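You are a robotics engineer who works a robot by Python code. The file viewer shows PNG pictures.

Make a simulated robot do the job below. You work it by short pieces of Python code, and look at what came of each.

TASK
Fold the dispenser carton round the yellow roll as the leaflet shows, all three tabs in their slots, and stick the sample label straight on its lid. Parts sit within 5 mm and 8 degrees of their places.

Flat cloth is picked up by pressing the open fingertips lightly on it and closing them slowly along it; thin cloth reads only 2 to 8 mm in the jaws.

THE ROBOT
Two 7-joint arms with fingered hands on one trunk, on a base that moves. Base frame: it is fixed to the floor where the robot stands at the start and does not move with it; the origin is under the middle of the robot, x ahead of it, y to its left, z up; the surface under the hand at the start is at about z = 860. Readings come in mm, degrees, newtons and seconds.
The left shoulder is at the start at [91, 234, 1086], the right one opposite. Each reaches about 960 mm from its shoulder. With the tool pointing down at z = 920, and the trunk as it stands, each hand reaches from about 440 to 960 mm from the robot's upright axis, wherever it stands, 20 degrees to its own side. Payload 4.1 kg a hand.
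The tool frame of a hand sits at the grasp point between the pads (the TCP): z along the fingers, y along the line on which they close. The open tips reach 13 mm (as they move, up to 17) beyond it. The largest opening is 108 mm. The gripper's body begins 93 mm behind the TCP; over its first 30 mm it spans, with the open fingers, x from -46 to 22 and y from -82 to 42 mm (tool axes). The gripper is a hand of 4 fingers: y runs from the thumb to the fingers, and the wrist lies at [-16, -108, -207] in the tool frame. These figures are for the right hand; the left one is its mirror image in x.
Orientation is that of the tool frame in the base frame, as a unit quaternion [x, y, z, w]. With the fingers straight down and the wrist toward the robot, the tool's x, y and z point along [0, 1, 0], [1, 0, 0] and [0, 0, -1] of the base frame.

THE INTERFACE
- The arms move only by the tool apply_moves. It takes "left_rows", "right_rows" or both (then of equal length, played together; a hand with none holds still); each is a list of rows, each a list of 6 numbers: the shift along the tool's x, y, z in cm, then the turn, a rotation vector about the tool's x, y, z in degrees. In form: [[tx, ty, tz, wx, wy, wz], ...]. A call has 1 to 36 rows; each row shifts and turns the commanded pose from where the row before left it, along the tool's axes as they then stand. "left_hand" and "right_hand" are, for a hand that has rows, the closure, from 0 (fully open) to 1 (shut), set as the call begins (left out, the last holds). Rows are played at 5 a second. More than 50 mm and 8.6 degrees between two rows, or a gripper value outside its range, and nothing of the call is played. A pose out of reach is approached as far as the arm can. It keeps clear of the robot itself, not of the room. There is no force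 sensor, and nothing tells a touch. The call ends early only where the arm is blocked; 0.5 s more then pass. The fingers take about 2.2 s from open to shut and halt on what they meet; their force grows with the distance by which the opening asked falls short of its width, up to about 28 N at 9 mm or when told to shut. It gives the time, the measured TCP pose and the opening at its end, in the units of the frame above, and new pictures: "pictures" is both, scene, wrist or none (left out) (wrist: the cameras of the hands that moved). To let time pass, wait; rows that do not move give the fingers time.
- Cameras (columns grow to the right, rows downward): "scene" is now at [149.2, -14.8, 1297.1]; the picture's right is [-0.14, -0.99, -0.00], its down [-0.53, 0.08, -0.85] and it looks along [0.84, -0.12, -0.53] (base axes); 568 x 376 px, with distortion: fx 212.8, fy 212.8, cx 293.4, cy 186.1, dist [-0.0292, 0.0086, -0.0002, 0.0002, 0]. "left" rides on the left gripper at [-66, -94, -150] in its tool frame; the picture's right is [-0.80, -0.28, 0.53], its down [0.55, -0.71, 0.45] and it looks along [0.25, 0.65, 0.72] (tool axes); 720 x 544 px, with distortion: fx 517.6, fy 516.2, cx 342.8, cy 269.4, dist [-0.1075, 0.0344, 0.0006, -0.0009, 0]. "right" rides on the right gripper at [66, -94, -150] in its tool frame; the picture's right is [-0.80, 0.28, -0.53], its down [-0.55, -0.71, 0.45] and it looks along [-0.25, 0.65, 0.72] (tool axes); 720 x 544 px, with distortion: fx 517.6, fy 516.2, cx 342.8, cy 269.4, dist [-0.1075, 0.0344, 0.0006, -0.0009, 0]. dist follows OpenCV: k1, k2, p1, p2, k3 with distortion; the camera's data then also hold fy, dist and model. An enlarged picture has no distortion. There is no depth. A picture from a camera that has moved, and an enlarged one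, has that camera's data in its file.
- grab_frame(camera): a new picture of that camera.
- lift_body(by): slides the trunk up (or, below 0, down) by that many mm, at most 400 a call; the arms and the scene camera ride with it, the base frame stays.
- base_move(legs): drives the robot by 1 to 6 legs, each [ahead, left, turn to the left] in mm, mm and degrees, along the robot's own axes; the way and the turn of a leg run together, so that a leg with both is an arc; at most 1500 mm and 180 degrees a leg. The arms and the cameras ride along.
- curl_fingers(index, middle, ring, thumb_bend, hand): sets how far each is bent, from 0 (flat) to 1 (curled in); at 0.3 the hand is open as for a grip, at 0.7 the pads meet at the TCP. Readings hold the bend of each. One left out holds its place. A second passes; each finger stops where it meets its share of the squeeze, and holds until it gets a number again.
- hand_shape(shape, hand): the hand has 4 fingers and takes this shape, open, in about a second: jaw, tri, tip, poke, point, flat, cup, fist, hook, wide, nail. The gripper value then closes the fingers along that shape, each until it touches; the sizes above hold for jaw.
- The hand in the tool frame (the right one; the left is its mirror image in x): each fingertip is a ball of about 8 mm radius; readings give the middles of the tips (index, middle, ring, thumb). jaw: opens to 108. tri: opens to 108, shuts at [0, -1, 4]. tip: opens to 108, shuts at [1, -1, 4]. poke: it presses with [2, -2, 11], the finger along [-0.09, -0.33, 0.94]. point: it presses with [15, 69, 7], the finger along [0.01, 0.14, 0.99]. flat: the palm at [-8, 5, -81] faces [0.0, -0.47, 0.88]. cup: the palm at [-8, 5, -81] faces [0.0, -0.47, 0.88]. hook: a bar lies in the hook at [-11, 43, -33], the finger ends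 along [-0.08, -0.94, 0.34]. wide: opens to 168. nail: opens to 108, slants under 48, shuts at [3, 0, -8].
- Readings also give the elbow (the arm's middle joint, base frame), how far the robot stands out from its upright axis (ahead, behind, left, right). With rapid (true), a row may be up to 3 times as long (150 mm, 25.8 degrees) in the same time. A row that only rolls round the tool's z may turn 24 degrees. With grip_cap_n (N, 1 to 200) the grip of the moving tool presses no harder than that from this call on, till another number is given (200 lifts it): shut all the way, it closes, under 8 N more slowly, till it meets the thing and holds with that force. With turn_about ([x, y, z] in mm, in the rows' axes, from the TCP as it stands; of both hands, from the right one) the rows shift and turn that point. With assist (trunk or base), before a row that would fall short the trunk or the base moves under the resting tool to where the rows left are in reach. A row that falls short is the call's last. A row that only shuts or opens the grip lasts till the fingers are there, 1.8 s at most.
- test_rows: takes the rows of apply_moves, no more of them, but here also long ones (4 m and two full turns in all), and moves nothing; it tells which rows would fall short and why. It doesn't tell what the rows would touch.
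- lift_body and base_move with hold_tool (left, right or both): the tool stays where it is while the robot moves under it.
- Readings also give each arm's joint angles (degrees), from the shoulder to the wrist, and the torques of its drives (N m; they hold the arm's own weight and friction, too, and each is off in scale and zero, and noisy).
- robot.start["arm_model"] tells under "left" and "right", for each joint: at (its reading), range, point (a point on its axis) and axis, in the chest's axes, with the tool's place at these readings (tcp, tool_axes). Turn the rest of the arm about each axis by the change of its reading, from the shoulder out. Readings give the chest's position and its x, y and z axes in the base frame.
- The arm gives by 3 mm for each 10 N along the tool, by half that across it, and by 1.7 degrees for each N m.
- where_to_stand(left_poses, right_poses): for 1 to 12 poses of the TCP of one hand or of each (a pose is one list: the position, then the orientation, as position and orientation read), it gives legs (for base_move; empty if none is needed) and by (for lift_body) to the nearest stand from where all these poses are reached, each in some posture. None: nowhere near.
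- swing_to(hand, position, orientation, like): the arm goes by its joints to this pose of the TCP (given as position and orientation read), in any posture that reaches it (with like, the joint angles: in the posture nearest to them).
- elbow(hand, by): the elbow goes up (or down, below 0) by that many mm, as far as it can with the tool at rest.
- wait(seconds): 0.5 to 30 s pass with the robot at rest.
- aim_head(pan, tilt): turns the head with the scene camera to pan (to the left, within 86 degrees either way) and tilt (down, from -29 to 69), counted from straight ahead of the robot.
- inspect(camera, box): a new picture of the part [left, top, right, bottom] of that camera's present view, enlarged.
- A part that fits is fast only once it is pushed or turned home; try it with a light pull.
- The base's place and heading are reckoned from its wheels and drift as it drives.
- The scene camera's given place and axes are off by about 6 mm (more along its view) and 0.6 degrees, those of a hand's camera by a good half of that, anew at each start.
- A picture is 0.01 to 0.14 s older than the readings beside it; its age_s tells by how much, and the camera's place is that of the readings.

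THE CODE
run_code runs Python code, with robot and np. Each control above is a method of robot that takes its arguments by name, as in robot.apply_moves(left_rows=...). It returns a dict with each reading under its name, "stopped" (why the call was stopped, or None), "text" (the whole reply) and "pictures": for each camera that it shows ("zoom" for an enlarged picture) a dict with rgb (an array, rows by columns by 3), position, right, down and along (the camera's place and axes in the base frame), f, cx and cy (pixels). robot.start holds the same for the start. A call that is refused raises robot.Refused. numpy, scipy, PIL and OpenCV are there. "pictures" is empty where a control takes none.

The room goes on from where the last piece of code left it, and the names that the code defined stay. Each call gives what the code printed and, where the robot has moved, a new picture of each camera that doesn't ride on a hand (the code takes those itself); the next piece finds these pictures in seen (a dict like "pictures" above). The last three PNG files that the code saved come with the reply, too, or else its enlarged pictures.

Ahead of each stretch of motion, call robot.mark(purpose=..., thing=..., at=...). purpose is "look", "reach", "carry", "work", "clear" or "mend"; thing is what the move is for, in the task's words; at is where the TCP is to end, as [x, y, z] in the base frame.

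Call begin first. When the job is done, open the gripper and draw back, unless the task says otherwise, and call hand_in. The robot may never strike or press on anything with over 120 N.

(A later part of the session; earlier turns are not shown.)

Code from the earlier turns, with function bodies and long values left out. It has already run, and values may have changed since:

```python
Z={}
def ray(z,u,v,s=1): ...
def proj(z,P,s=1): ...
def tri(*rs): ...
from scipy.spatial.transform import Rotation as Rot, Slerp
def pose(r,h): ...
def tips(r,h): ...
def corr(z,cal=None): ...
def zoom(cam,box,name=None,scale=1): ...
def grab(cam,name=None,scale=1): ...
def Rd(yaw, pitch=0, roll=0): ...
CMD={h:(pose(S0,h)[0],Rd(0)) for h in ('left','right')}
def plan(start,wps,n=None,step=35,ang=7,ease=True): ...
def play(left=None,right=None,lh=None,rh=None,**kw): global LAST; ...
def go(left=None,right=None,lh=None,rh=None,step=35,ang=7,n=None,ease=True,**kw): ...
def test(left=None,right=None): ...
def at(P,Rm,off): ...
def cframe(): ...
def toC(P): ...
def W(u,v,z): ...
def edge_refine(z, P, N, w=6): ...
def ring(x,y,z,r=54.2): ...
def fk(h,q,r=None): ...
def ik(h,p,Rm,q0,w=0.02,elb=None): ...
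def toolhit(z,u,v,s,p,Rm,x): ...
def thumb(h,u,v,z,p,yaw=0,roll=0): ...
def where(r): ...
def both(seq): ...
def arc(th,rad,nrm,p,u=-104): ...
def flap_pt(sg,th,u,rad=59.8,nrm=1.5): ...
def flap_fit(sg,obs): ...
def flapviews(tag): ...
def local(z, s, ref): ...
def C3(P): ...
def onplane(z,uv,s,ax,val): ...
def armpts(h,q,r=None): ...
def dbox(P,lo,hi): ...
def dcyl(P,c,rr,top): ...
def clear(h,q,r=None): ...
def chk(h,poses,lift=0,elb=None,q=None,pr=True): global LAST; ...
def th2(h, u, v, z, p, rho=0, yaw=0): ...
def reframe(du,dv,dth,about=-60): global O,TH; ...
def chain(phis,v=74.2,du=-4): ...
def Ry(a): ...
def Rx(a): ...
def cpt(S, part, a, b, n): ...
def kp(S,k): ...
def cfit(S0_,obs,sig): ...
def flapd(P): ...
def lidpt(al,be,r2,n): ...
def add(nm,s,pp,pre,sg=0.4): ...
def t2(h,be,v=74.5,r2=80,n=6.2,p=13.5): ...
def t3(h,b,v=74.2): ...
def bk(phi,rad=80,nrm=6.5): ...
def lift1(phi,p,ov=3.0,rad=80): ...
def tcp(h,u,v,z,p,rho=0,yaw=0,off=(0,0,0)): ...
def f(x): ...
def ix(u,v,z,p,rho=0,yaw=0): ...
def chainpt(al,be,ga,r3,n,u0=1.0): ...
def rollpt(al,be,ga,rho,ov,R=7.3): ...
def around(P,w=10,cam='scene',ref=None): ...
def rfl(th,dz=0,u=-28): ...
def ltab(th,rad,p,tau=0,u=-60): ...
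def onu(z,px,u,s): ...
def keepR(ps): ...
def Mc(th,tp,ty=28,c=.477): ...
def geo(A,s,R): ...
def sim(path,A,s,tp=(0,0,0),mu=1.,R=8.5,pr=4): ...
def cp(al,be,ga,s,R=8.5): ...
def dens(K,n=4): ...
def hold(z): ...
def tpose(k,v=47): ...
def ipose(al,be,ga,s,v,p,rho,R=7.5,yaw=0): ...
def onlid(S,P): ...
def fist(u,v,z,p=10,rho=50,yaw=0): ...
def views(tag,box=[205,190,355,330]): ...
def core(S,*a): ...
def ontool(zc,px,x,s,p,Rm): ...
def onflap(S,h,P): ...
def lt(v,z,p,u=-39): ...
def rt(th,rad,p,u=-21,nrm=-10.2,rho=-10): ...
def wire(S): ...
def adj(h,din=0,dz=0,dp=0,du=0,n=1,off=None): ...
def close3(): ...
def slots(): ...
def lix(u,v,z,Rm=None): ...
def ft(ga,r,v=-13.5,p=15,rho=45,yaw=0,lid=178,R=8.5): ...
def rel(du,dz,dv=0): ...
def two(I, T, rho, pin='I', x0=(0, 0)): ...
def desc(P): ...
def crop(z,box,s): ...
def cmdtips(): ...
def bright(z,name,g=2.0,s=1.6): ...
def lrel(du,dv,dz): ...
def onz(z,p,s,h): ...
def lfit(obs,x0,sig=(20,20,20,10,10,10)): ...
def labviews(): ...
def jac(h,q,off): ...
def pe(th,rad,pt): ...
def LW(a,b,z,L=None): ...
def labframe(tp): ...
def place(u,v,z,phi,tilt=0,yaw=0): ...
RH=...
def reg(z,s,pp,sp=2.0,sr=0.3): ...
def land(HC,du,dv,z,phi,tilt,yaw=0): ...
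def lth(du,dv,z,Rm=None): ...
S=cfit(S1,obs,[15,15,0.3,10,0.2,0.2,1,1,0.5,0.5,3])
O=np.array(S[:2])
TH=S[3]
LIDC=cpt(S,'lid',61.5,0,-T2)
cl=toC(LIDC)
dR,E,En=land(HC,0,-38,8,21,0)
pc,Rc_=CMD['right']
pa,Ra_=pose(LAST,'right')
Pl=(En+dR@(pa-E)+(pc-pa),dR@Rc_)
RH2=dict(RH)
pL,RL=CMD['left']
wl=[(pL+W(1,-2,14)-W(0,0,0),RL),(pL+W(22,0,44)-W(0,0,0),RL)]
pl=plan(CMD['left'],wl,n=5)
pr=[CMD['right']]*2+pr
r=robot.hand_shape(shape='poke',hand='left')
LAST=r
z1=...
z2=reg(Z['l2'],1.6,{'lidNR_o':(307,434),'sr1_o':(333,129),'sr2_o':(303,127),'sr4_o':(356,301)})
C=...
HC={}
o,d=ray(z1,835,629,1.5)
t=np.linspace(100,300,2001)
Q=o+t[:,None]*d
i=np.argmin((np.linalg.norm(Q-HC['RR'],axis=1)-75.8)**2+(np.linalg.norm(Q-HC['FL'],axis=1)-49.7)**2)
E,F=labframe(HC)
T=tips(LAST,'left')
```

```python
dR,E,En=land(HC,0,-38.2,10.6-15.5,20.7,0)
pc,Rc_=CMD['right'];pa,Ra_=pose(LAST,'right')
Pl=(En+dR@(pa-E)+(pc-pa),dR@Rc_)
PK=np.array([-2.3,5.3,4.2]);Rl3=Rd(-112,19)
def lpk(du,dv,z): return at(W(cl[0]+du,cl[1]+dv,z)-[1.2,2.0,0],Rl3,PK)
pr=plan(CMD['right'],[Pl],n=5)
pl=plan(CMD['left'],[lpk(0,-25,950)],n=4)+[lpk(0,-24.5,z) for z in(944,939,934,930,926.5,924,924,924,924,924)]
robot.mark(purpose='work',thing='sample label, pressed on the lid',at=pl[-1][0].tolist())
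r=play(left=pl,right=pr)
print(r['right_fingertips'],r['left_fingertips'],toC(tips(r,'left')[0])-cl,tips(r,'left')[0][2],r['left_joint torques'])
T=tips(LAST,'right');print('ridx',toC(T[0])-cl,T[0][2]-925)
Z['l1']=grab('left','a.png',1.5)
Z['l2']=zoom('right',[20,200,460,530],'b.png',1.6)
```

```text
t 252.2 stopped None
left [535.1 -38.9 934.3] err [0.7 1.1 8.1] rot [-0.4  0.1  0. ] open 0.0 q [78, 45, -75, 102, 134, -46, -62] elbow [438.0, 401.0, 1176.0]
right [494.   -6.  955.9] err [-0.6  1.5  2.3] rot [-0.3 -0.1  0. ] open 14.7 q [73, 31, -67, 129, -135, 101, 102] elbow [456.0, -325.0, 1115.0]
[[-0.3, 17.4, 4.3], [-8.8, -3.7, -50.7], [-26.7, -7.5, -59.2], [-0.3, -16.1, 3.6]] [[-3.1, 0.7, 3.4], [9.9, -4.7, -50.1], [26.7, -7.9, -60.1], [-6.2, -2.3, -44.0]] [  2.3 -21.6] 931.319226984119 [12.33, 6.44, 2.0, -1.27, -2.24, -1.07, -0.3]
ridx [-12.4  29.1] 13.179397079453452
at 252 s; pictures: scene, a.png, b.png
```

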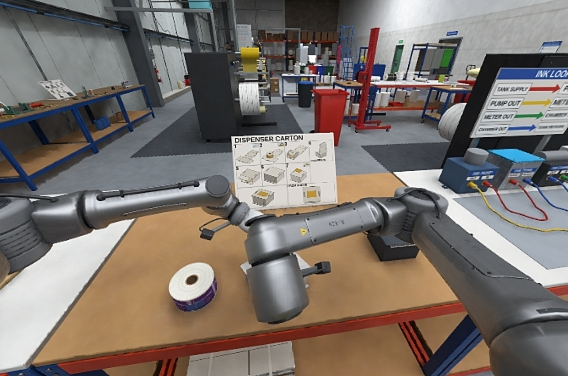

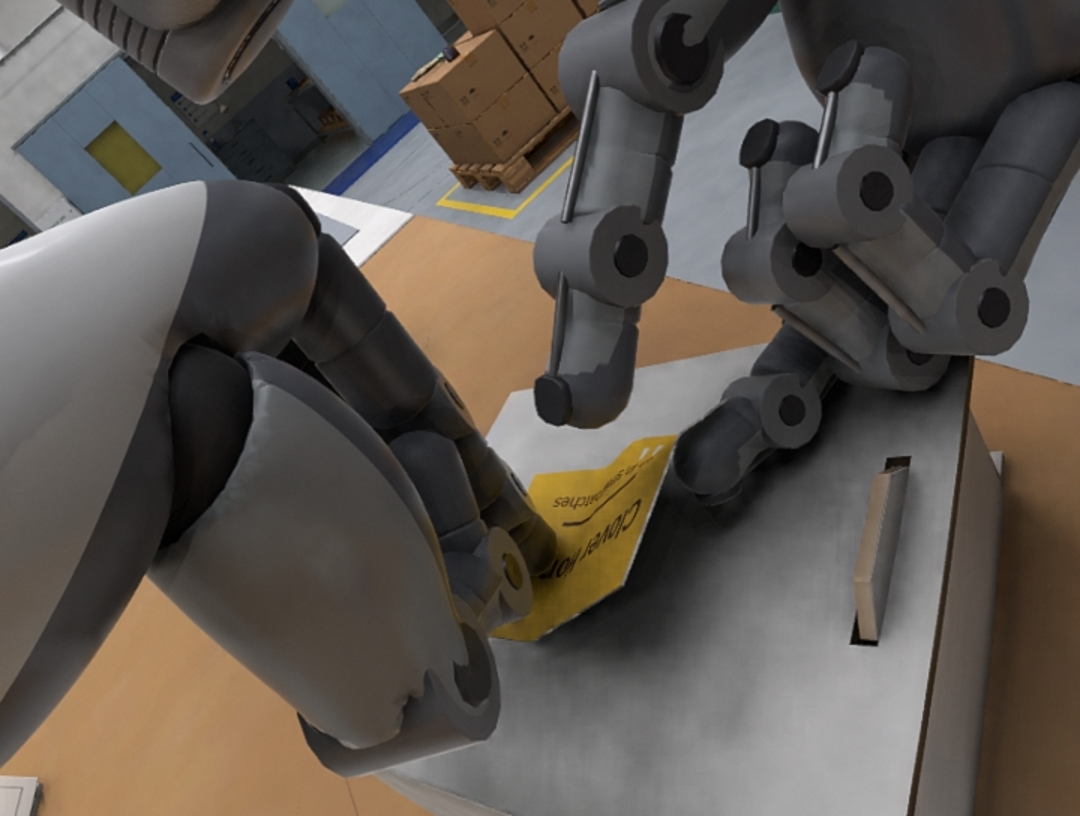

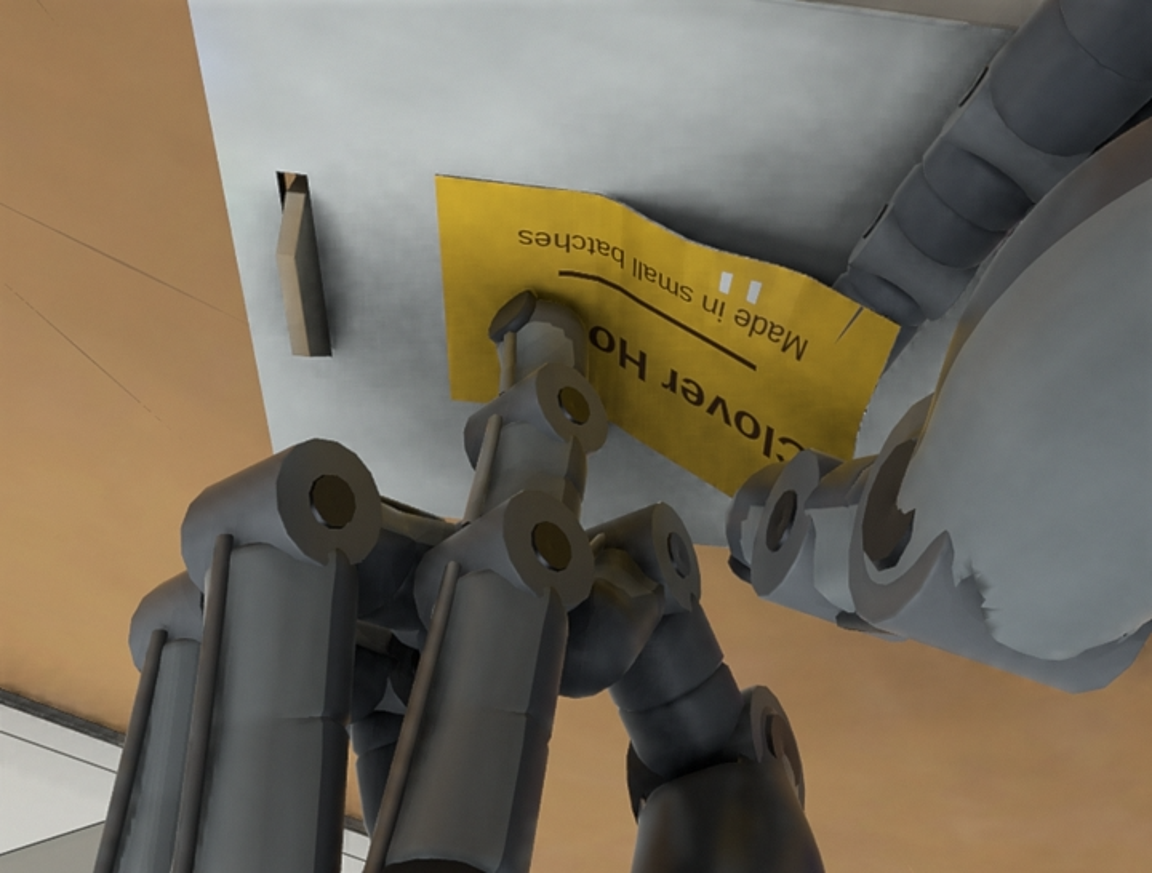

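```python
z1=reg(Z['l1'],1.5,{'lidFR_o':(511,392),'sl1_o':(912,456),'sl2_o':(887,458),'sl3_o':(850,644),'sl4_o':(877,646),'baseFL':(1003,452)})
z2=reg(Z['l2'],1.6,{'sr1_o':(308,174),'sr2_o':(276,172),'sr4_o':(332,356)})
for nm,z,px,s in(('FR L',z1,(535,474),1.5),('rear L',z1,(500,637),1.5),('rear L2',z1,(530,642),1.5),('FR R',z2,(436,175),1.6),('RR R',z2,(451,400),1.6),('front R',z2,(585,192),1.6),('lid edge',z2,(189,0),1.6),('lid edge',z2,(272,450),1.6)):
    print(nm,toC(onz(z,px,s,925.5))-cl)
```

```text
left [ 0.7  1.2 -0.3 -0.1 -0.   0. ] rms 0.1
right [ 1.9 -0.3  1.3 -0.1 -0.1  0.1] rms 0.16
FR L [-24.4 -39.8]
rear L [ 25.5 -23.7]
rear L2 [ 25.8 -13.5]
FR R [-24.  -38.5]
RR R [ 26.9 -38.5]
front R [-24.4 -15.6]
lid edge [-49.7 -71.4]
lid edge [ 46.4 -72.2]
at 252 s; pictures: none, as the robot has not moved
```

```python
pR,RR=CMD['right']
rows=[rel(-0.28*k,0.3*k,0.96*k) for k in (2,5,8,11,14)]
robot.mark(purpose='clear',thing='sample label, peeled off the finger',at=rows[-1][0].tolist())
r=play(right=rows)
print(r['right_fingertips'],r['left_fingertips'],toC(tips(r,'left')[0])-cl,tips(r,'left')[0][2],r['left_joint torques'],r['left_position'])
T=tips(LAST,'right');print('ridx',toC(T[0])-cl,T[0][2]-925,r['right_joint torques'])
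Z['l1']=grab('left','a.png',1.5)
Z['l2']=zoom('right',[20,200,460,530],'b.png',1.6)
```

```text
t 254.4 stopped None
right [484.5   2.2 957.4] err [ 0.1  0.2 -0.4] rot [ 0.1  0.  -0.1] open 14.7 q [76, 30, -70, 129, -134, 101, 106] elbow [461.0, -313.0, 1131.0]
[[-0.1, 14.4, 4.1], [-10.3, -3.8, -49.9], [-26.7, -7.5, -59.2], [-0.3, -16.1, 3.6]] [[-1.9, 1.3, 3.9], [9.9, -4.7, -50.1], [26.7, -7.9, -60.1], [-6.2, -2.3, -44.0]] [  2.4 -22.1] 932.1502387387162 [13.53, 5.47, 1.96, -1.32, -2.29, -0.7, -0.23] [534.6, -38.1, 935.4]
ridx [-15.9  40.1] 17.550647507042868 [21.22, 6.06, 7.27, 1.33, 0.13, 0.35, 0.44]
at 255 s; pictures: scene, a.png, b.png
```

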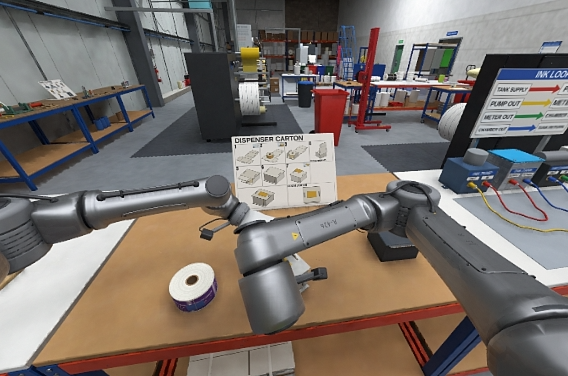

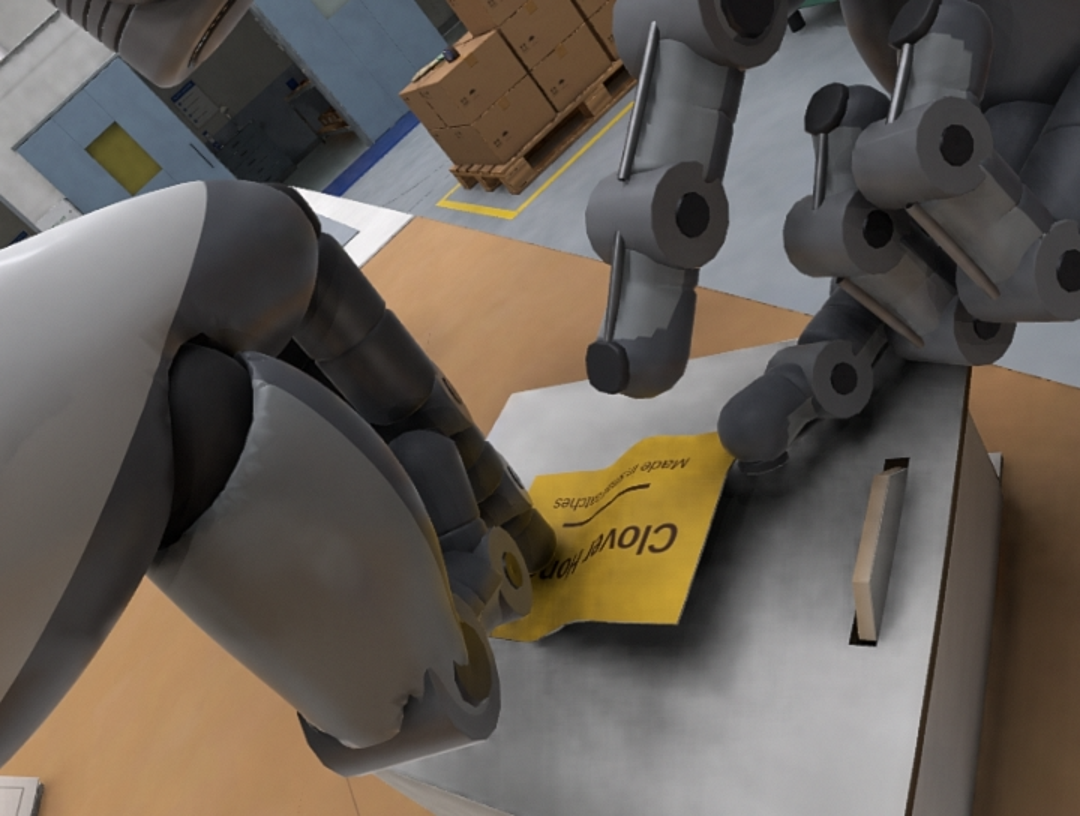

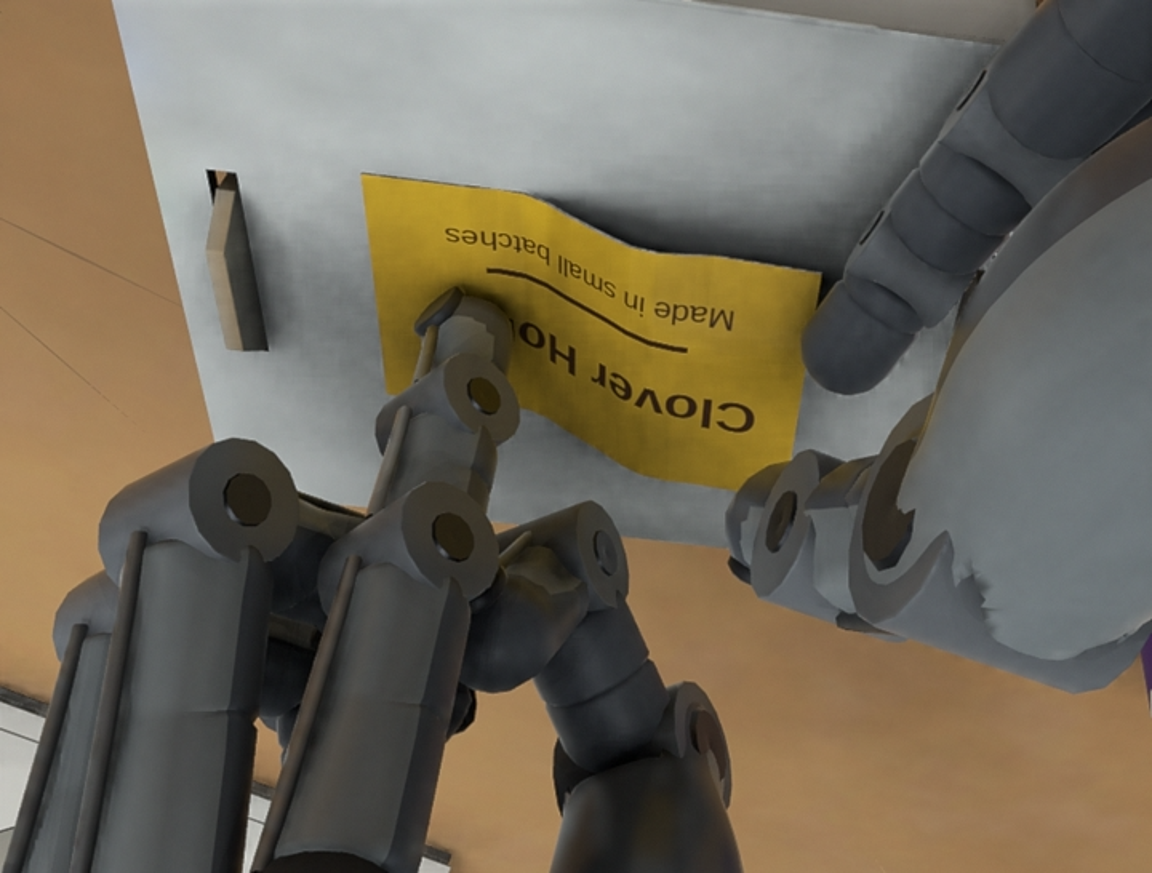

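```python
print(CMD)
print(LIDC, cl, PK, O, TH)
a=grab('left','l0.png',1.5)
b=grab('right','r0.png',1.5)
```

```text
{'left': (array([534.4, -40. , 926.2]), array([[ 0.9, -0.4, -0.1],
       [-0.4, -0.9, -0.3],
       [ 0. ,  0.3, -0.9]])), 'right': (array([484.4,   2. , 957.8]), array([[ 0. , -0.3,  1. ],
       [-1. ,  0.1,  0.1],
       [-0.1, -0.9, -0.3]]))}
[518.5 -22.  925.1] [-61.    0.2] [-2.3  5.3  4.2] [570.8   9.3] 31.0525049415825
at 255 s; pictures: l0.png, r0.png
```

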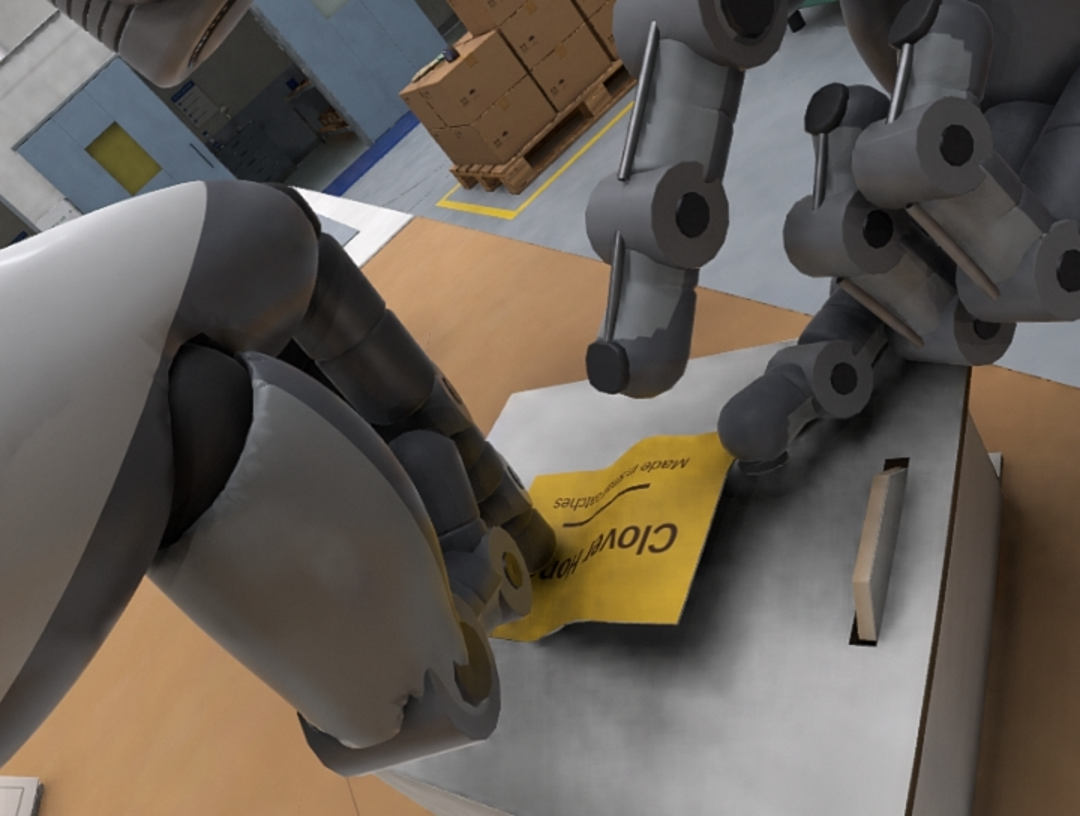

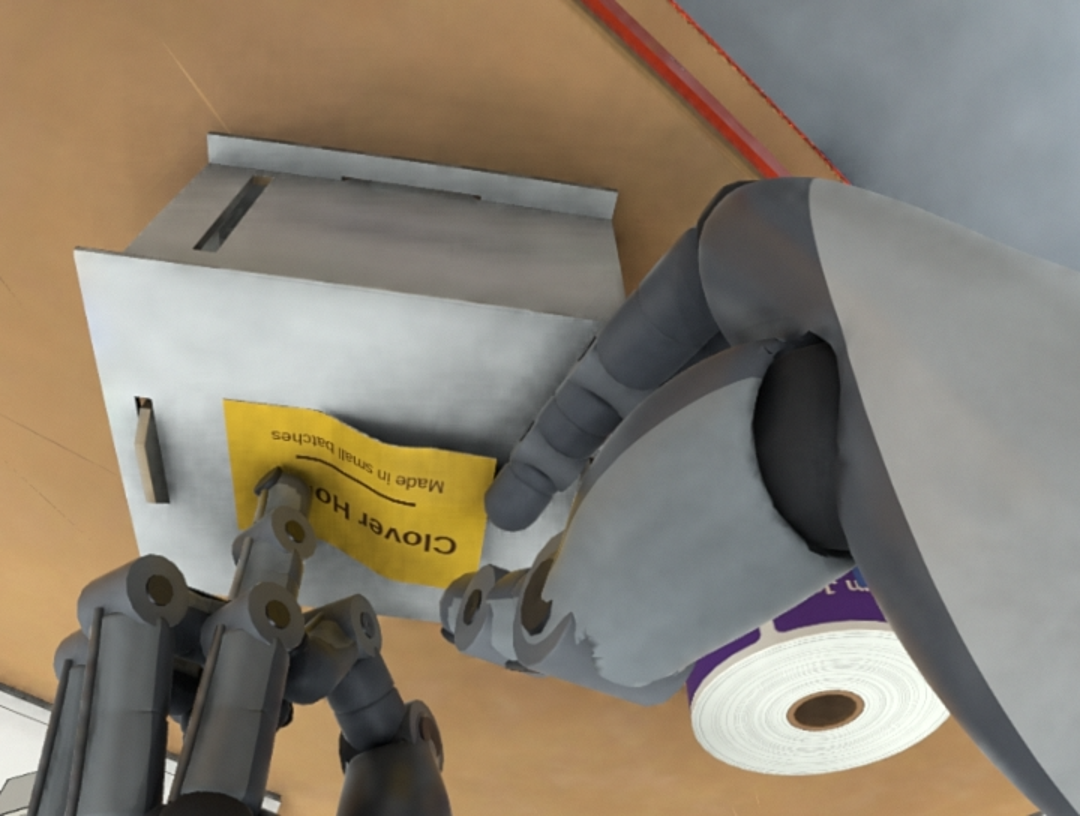

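```python
z1=zoom('left',[420,240,560,346],'a.png',1.5)
z2=zoom('right',[270,270,400,368],'b.png',1.5)
print(LAST['text'][:3000])
tp=tips(LAST,'right'); print(np.c_[toC(tp)-cl,tp[:,2]-925])
tp=tips(LAST,'left'); print(np.c_[toC(tp)-cl,tp[:,2]-925])
```

```text
time_s: 254.4
left_position: [534.6, -38.1, 935.4]
left_orientation: [0.968, -0.188, -0.031, 0.166]
left_opening: 0.0
left_shape: poke
left_bend: [0.71, 0.93, 0.95, 1.0]
left_fingertips: [[-1.9, 1.3, 3.9], [9.9, -4.7, -50.1], [26.7, -7.9, -60.1], [-6.2, -2.3, -44.0]]
left_joint angles: [77.7, 45.0, -74.9, 101.7, 133.6, -46.6, -61.7]
left_joint torques: [13.53, 5.47, 1.96, -1.32, -2.29, -0.7, -0.23]
left_elbow: [437.9, 398.2, 1174.4]
right_position: [484.5, 2.2, 957.4]
right_orientation: [-0.556, 0.579, -0.375, 0.464]
right_opening: 14.7
right_shape: tip
right_bend: [0.64, 0.92, 0.95, 0.65]
right_fingertips: [[-0.1, 14.4, 4.1], [-10.3, -3.8, -49.9], [-26.7, -7.5, -59.2], [-0.3, -16.1, 3.6]]
right_joint angles: [75.8, 29.6, -69.7, 129.3, -134.2, 101.2, 106.2]
right_joint torques: [21.22, 6.06, 7.27, 1.33, 0.13, 0.35, 0.44]
right_elbow: [461.1, -312.6, 1130.7]
right joints allow a turn about the tool's z of: [160.0, -100.0]
trunk travel left (down, up): [-683.0, 257.0]
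robot x, y, heading: [2.4, 2.2, -0.2]
stands out: [672.0, 289.0, 467.0, 377.0]
chest position: [2.7, 0.8, 1177.2]
chest axes: [[1.0, 0.0, -0.0024], [0.0, 1.0, -0.0008], [0.0024, 0.0008, 1.0]]
head pan, tilt: [-8.3, 32.0]
[[-15.9  40.1  17.6]
 [-53.9  67.4  51.6]
 [-53.4  84.8  59.8]
 [-10.1  33.2  46.7]]
[[  2.4 -22.1   7.2]
 [ 28.3 -17.2  56.1]
 [ 43.4 -26.8  64.5]
 [ 15.2  -6.9  51.1]]
at 255 s; pictures: a.png, b.png
```

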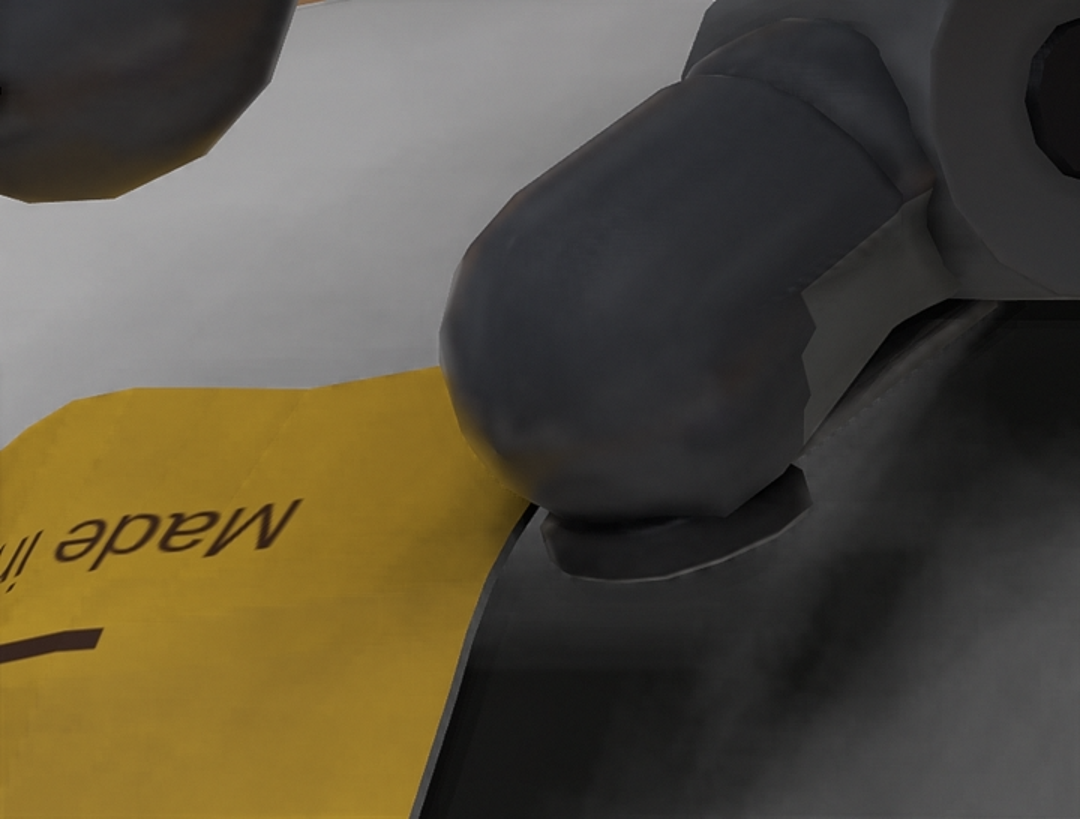

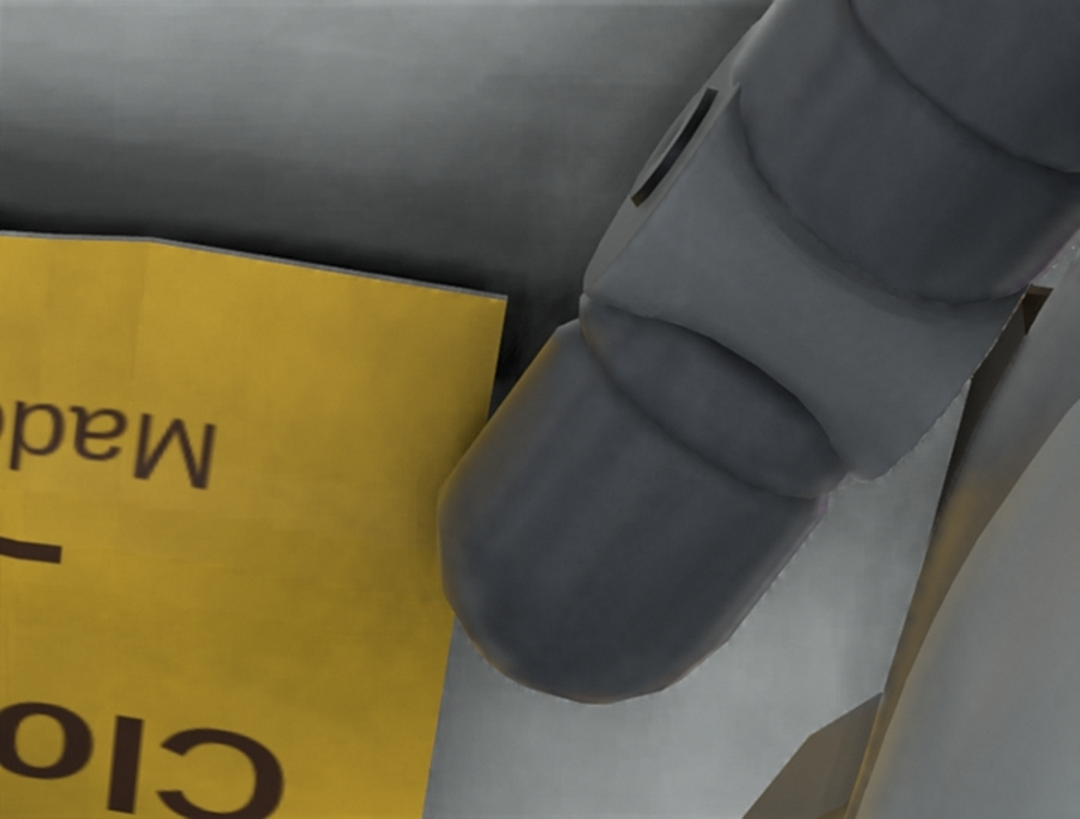

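```python
pR,RR=CMD['right']
tgt=rel(-1,2,8)
robot.mark(purpose='clear',thing='sample label',at=[float(x) for x in tgt[0]])
go(right=[tgt],n=3)
a=grab('left','a.png',1.5)
z2=zoom('right',[20,200,460,530],'b.png',1.5)
tp=tips(LAST,'right'); print(np.c_[toC(tp)-cl,tp[:,2]-925])
```

```text
t 255.6 stopped None
right [478.6   8.7 959.2] err [-0.8  0.4 -0.6] rot [ 0.1  0.  -0.1] open 14.6 q [80, 29, -72, 129, -132, 100, 110] elbow [468.0, -298.0, 1147.0]
[[-17.6  48.7  19.4]
 [-55.6  76.1  53.4]
 [-55.1  93.4  61.6]
 [-11.8  41.8  48.5]]
at 256 s; pictures: scene, a.png, b.png
```

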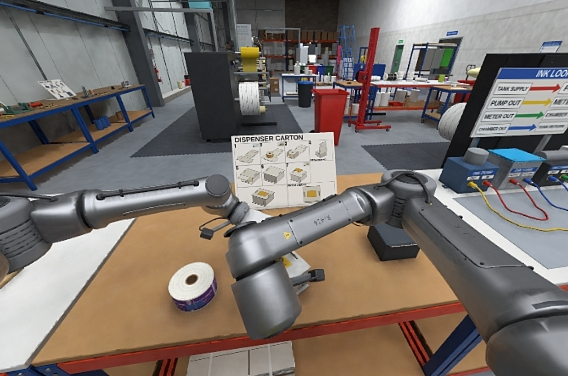

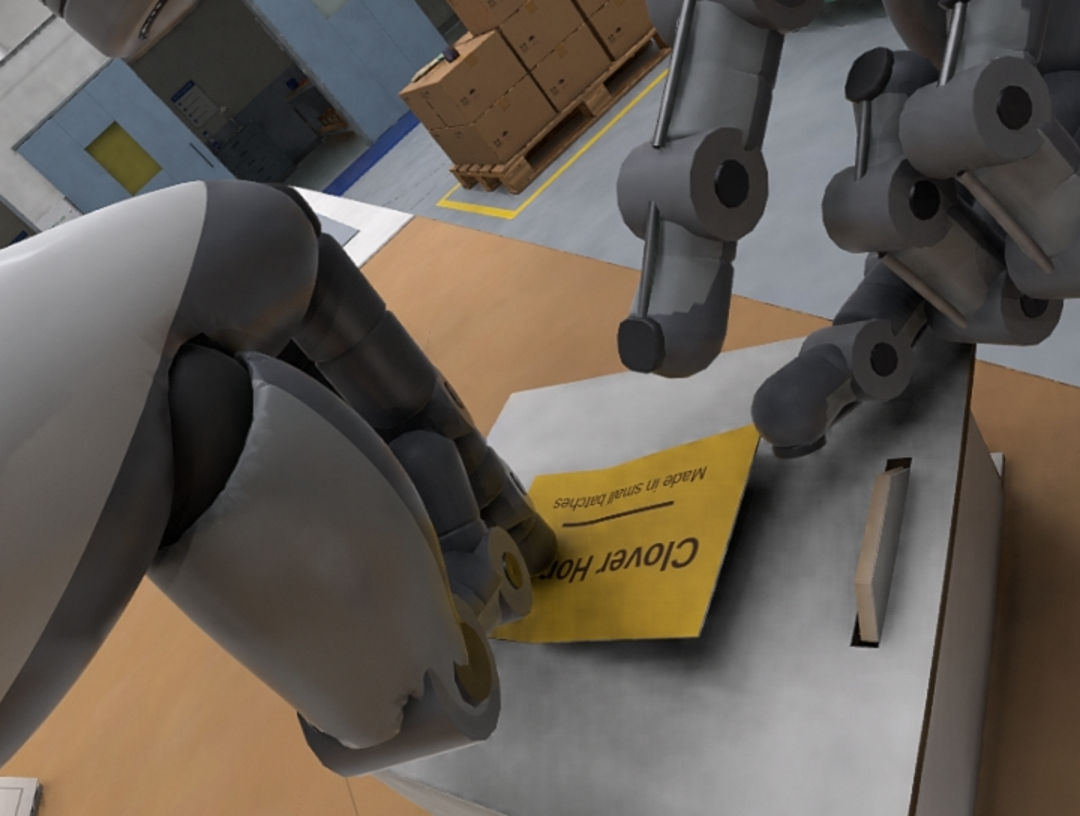

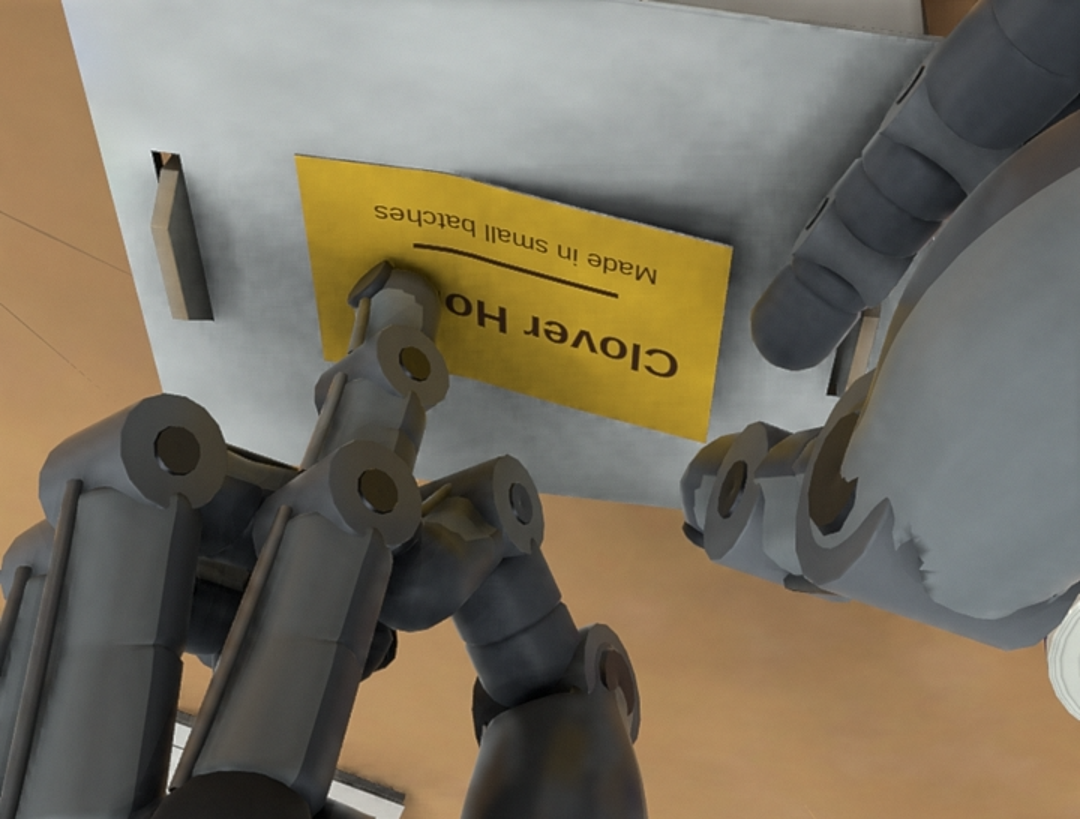

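```python
pR,RR=CMD['right']
zr=grab('right')
corn=np.array([W(cl[0]+a,cl[1]+b,925.5) for a,b in [(-25,-38),(-25,38),(25,38),(25,-38)]])
for d in [(0,0,0),(-40,30,0),(-45,40,-10),(-50,50,-20),(-30,50,0),(-60,60,-30)]:
    p,_=rel(*d)
    z=dict(zr); z['position']=np.array(zr['position'])+p-pR
    print(d,np.round(proj(z,corn)).tolist())
    chk('right',[(p,RR)])
chk('left',[lpk(0,-2.5,924),lpk(0,22.5,924),lpk(-18,22.5,924),lpk(15,22.5,924),lpk(-18,-27,924),lpk(15,-27,924)])
print(toC(np.array(zr['position']))-cl, zr['position'])
```

```text
(0, 0, 0) [[130.0, 271.0], [321.0, 295.0], [308.0, 377.0], [143.0, 357.0]]
right [479.   8. 960.] [  79.   29.  -72.  128. -132.   99.  109.] 0.0 elb 1151 [(64, 'hand', 'flap'), (85, 'hand', 'table')]
(-40, 30, 0) [[160.0, 298.0], [315.0, 317.0], [305.0, 382.0], [168.0, 366.0]]
right [445. -12. 990.] [  81.   30.  -69.  135. -127.  104.  114.] 0.0 elb 1168 [(108, 'hand', 'flap'), (124, 'hand', 'table')]
(-45, 40, -10) [[186.0, 295.0], [334.0, 313.0], [323.0, 376.0], [191.0, 361.0]]
right [ 446.  -23. 1000.] [  82.   32.  -68.  137. -125.  104.  114.] 0.0 elb 1177 [(115, 'hand', 'flap'), (133, 'hand', 'table')]
(-50, 50, -20) [[210.0, 292.0], [352.0, 309.0], [339.0, 371.0], [212.0, 356.0]]
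right [ 447.  -35. 1010.] [  83.   34.  -67.  138. -124.  104.  113.] 0.0 elb 1186 [(125, 'hand', 'flap'), (142, 'hand', 'table')]
(-30, 50, 0) [[170.0, 258.0], [319.0, 276.0], [309.0, 344.0], [176.0, 328.0]]
right [ 454.   -7. 1010.] [  83.   30.  -67.  134. -124.  104.  112.] 0.0 elb 1183 [(118, 'hand', 'flap'), (136, 'hand', 'roll')]
(-60, 60, -30) [[232.0, 296.0], [367.0, 313.0], [353.0, 371.0], [232.0, 357.0]]
right [ 443.  -48. 1020.] [  83.   37.  -65.  140. -121.  104.  113.] 0.0 elb 1195 [(138, 'hand', 'flap'), (153, 'hand', 'table')]
left [523. -21. 926.] [ 77.  47. -75. 104. 134. -47. -62.] 0.0 elb 1171 [(99, 'cam', 'purple'), (103, 'hand', 'flap')]
left [510.   0. 926.] [ 76.  51. -75. 108. 134. -46. -63.] 0.0 elb 1175 [(96, 'hand', 'purple'), (98, 'cam', 'purple')]
left [495.  -9. 926.] [ 77.  51. -77. 111. 132. -43. -60.] 0.0 elb 1179 [(99, 'cam', 'purple'), (99, 'hand', 'flap')]
left [523.   8. 926.] [ 75.  51. -74. 105. 135. -49. -65.] 0.0 elb 1172 [(95, 'hand', 'purple'), (98, 'cam', 'purple')]
left [520. -51. 926.] [ 78.  44. -77. 103. 132. -44. -60.] 0.0 elb 1172 [(92, 'hand', 'roll'), (104, 'cam', 'purple')]
left [549. -34. 926.] [ 77.  43. -74.  97. 134. -50. -64.] 0.0 elb 1165 [(101, 'cam', 'purple'), (102, 'hand', 'roll')]
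[-159.1   31.2] [ 366.1  -77.4 1083.3]
at 256 s; pictures: none, as the robot has not moved
```

```python
tgtR=rel(-45,45,-10)
robot.mark(purpose='clear',thing='sample label',at=[float(x) for x in tgtR[0]])
go(right=[rel(-8,14,1),tgtR],step=25)
t=lpk(-1,-3,938)
robot.mark(purpose='work',thing='sample label',at=[float(x) for x in t[0]])
go(left=[lpk(0,-24.5,933),lpk(0,-20,939),lpk(-1,-8,941),t],n=5)
a=grab('left','a.png',1.5)
z2=zoom('right',[100,220,420,460],'b.png',1.5)
tp=tips(LAST,'left'); print(np.c_[toC(tp)-cl,tp[:,2]-925])
```

```text
t 256.8 stopped None
right [ 445.6  -23.1 1004.9] err [-0.4  0.4  0.1] rot [ 0.1 -0.1 -0.2] open 14.6 q [89, 33, -72, 137, -122, 100, 119] elbow [470.0, -299.0, 1218.0]
t 258.7 stopped None
left [523.7 -20.6 939.7] err [ 1.2  1.5 -0.5] rot [ 0.   0.2 -0.2] open 0.0 q [78, 48, -75, 106, 134, -46, -61] elbow [429.0, 416.0, 1184.0]
[[ 2.7  0.7 13. ]
 [27.7  3.3 60.6]
 [42.8 -6.3 69. ]
 [14.5 13.5 55.6]]
at 259 s; pictures: scene, a.png, b.png
```

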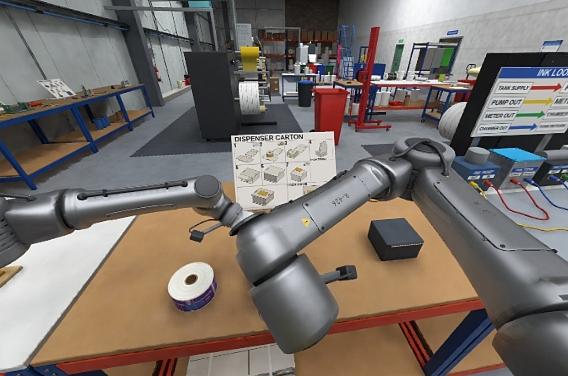

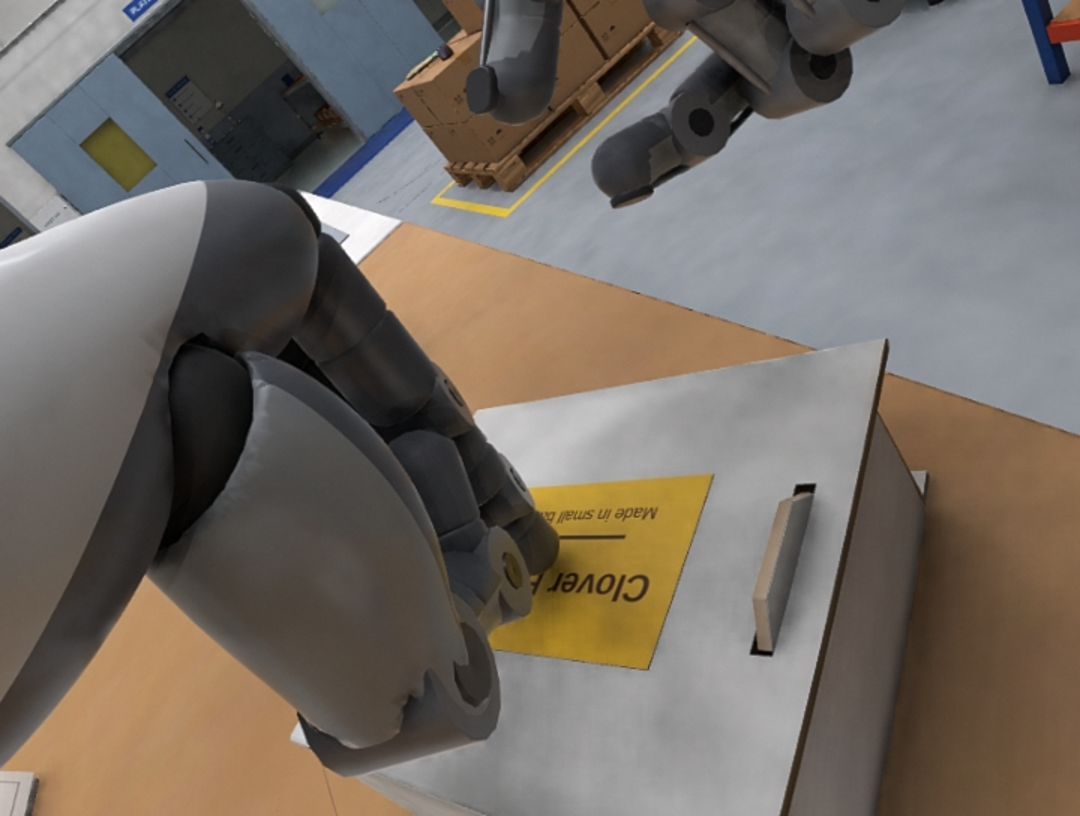

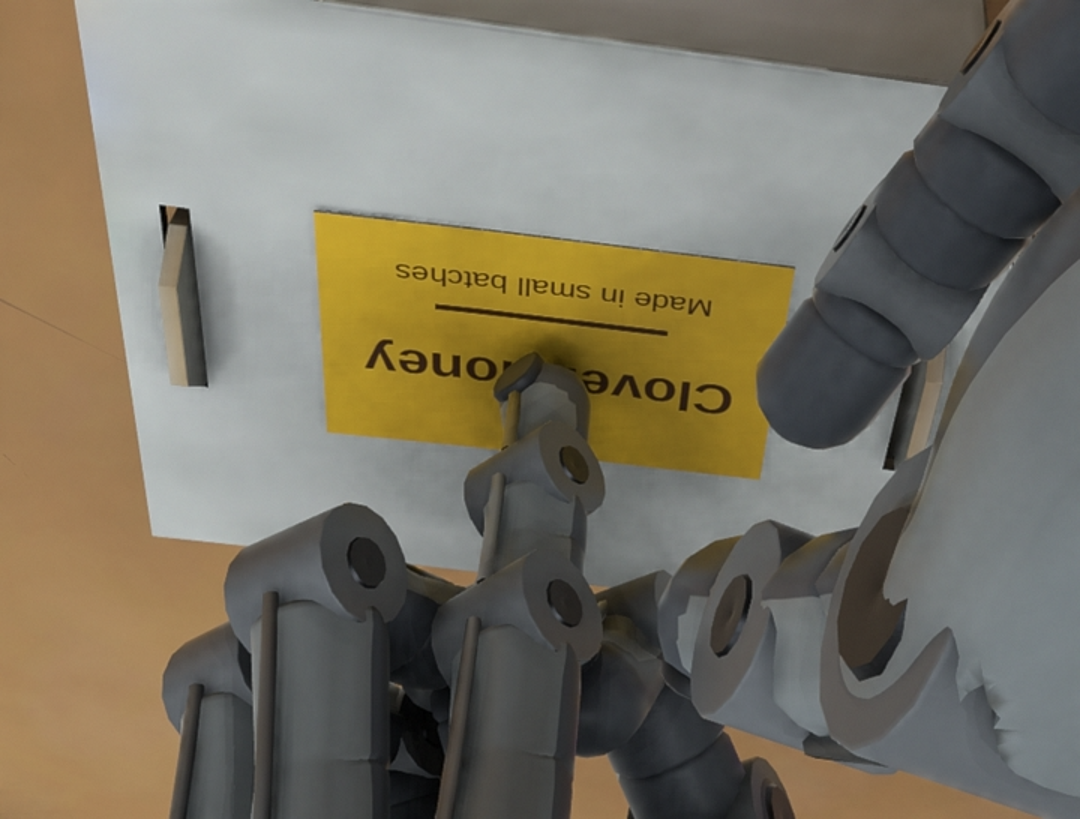

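```python
print(S)
zA=zoom('right',[80,150,440,420],'b.png',1.5)
print(zA['rgb'].shape)
```

```text
[570.8   9.3 862.5  31.1   0.3  -0.2  89.4  91.1  89.3  90.1  90. ]
(546, 720, 3)
at 259 s; pictures: b.png
```

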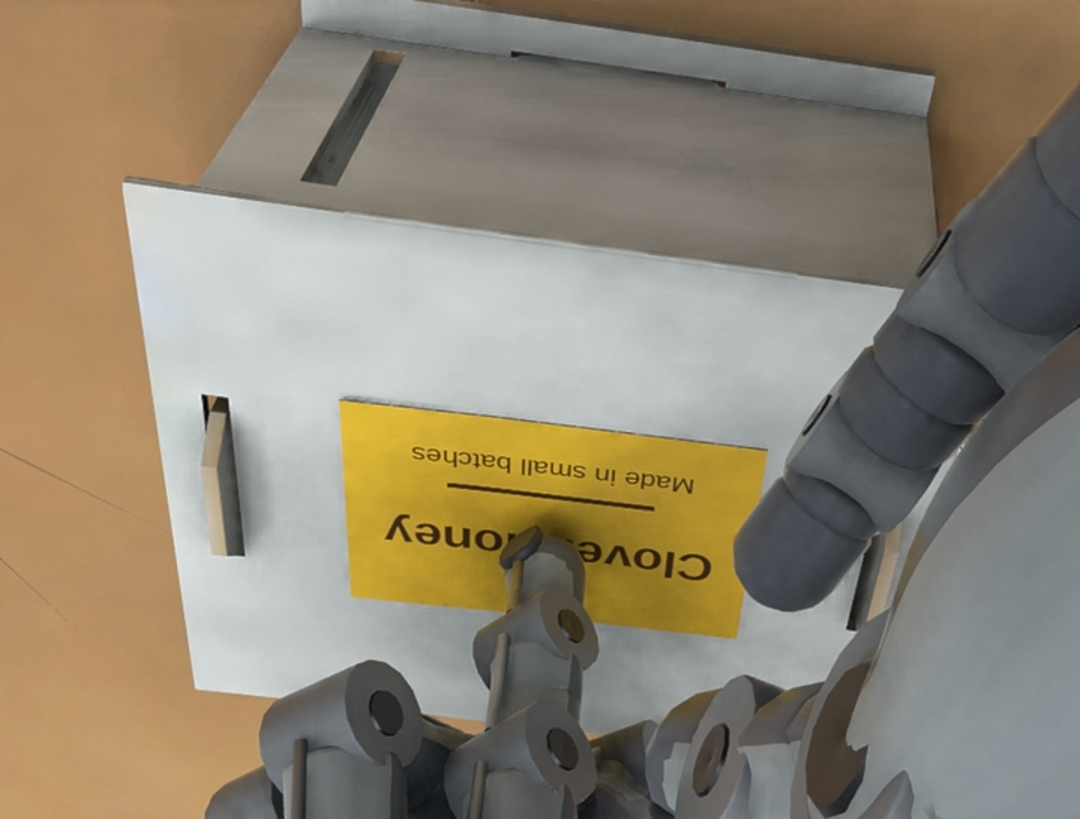

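```python
zc=corr(zA)
pts={'lidFR':(123,183),'lidBR':(194,689),'slotR_fi':(229,397),'slotR_bi':(245,556),'slotL_bi':(846,629),'front_edge':(903,289),'labFR':(339,401),'labFL':(767,450),'labBL':(738,638),'labBR':(351,596)}
Q={k:toC(onz(zc,p,1.5,925.3 if not k.startswith('lab') else 926))-cl for k,p in pts.items()}
for k in Q: print(k,np.round(Q[k],1))
lc=np.mean([Q[k] for k in Q if k.startswith('lab')],0)
print('label centre',lc)
print('lid u centre',(Q['lidFR'][0]+Q['lidBR'][0])/2,'v centre by slots',(Q['slotR_bi'][1]+Q['slotL_bi'][1])/2)
d=Q['labFL']-Q['labFR'];e=Q['front_edge']-Q['lidFR']
print('yaw',np.degrees(np.arctan2(-d[0],d[1])),np.degrees(np.arctan2(-e[0],e[1])))
```

```text
lidFR [-63.  -70.3]
lidBR [ 61.7 -71.5]
slotR_fi [-20.6 -57.2]
slotR_bi [ 19.6 -57.6]
slotL_bi [19.8 60.3]
front_edge [-62.7  56.4]
labFR [-23.5 -37.5]
labFL [-24.8  38.7]
labBL [25.4 39.4]
labBR [ 26.6 -37.3]
label centre [0.9 0.8]
lid u centre -0.6428994847920535 v centre by slots 1.3715620161573305
yaw 0.9279902430920987 -0.1067622652977813
at 259 s; pictures: none, as the robot has not moved
```

```python
tgtR=rel(-55,80,-20)
chk('right',[tgtR]); test(right=[tgtR])
def dab(u,v,first=False):
    u-=2;v-=2.2
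    o=[] if first else [lpk(u,v,937)]
    return o+[lpk(u,v,931),lpk(u,v,926),lpk(u,v,924)]+[lpk(u,v,924)]*4
def up(u,v): return [lpk(u-2,v-2.2,930),lpk(u-2,v-2.2,936)]
```

```text
right [ 443.  -37. 1040.] [  91.   37.  -68.  139. -116.  100.  117.] 0.0 elb 1244 [(152, 'hand', 'flap'), (167, 'hand', 'roll')]
every row is in reach
right fingertips at the last pose, as now bent (base frame): [[441.0, -35.0, 1024.0], [395.0, -31.0, 1059.0], [385.0, -16.0, 1066.0], [450.0, -38.0, 1053.0]]
at 259 s; pictures: scene
```

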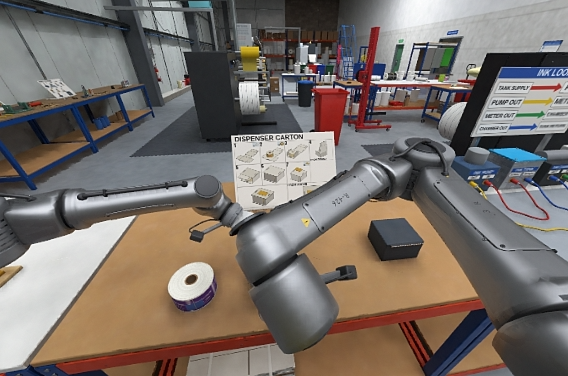

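```python
Lp=dab(0,0,True)+up(0,0)+[lpk(-2,10,938)]+dab(0,25)
Rp=plan(CMD['right'],[tgtR],5)
robot.mark(purpose='work',thing='sample label',at=[float(x) for x in Lp[-1][0]])
play(left=Lp,right=Rp)
a=grab('left','a.png',1.5)
z2=zoom('right',[100,150,440,405],'b.png',1.5)
tp=tips(LAST,'left'); print(np.c_[toC(tp)-cl,tp[:,2]-925])
```

```text
t 262.8 stopped None
left [510.1   0.8 935.2] err [1.8 1.3 9. ] rot [-0.3  0.3 -0.2] open 0.0 q [76, 52, -75, 109, 134, -45, -62] elbow [416.0, 438.0, 1180.0]
right [ 443.4  -36.3 1039.8] err [ 0.8  0.9 -0. ] rot [ 0.1  0.2 -0.2] open 14.6 q [92, 36, -69, 139, -116, 100, 118] elbow [462.0, -319.0, 1246.0]
[[ 2.1 26.1  8.5]
 [27.2 28.8 56. ]
 [42.4 19.3 64.4]
 [14.1 39.  50.9]]
at 263 s; pictures: scene, a.png, b.png
```

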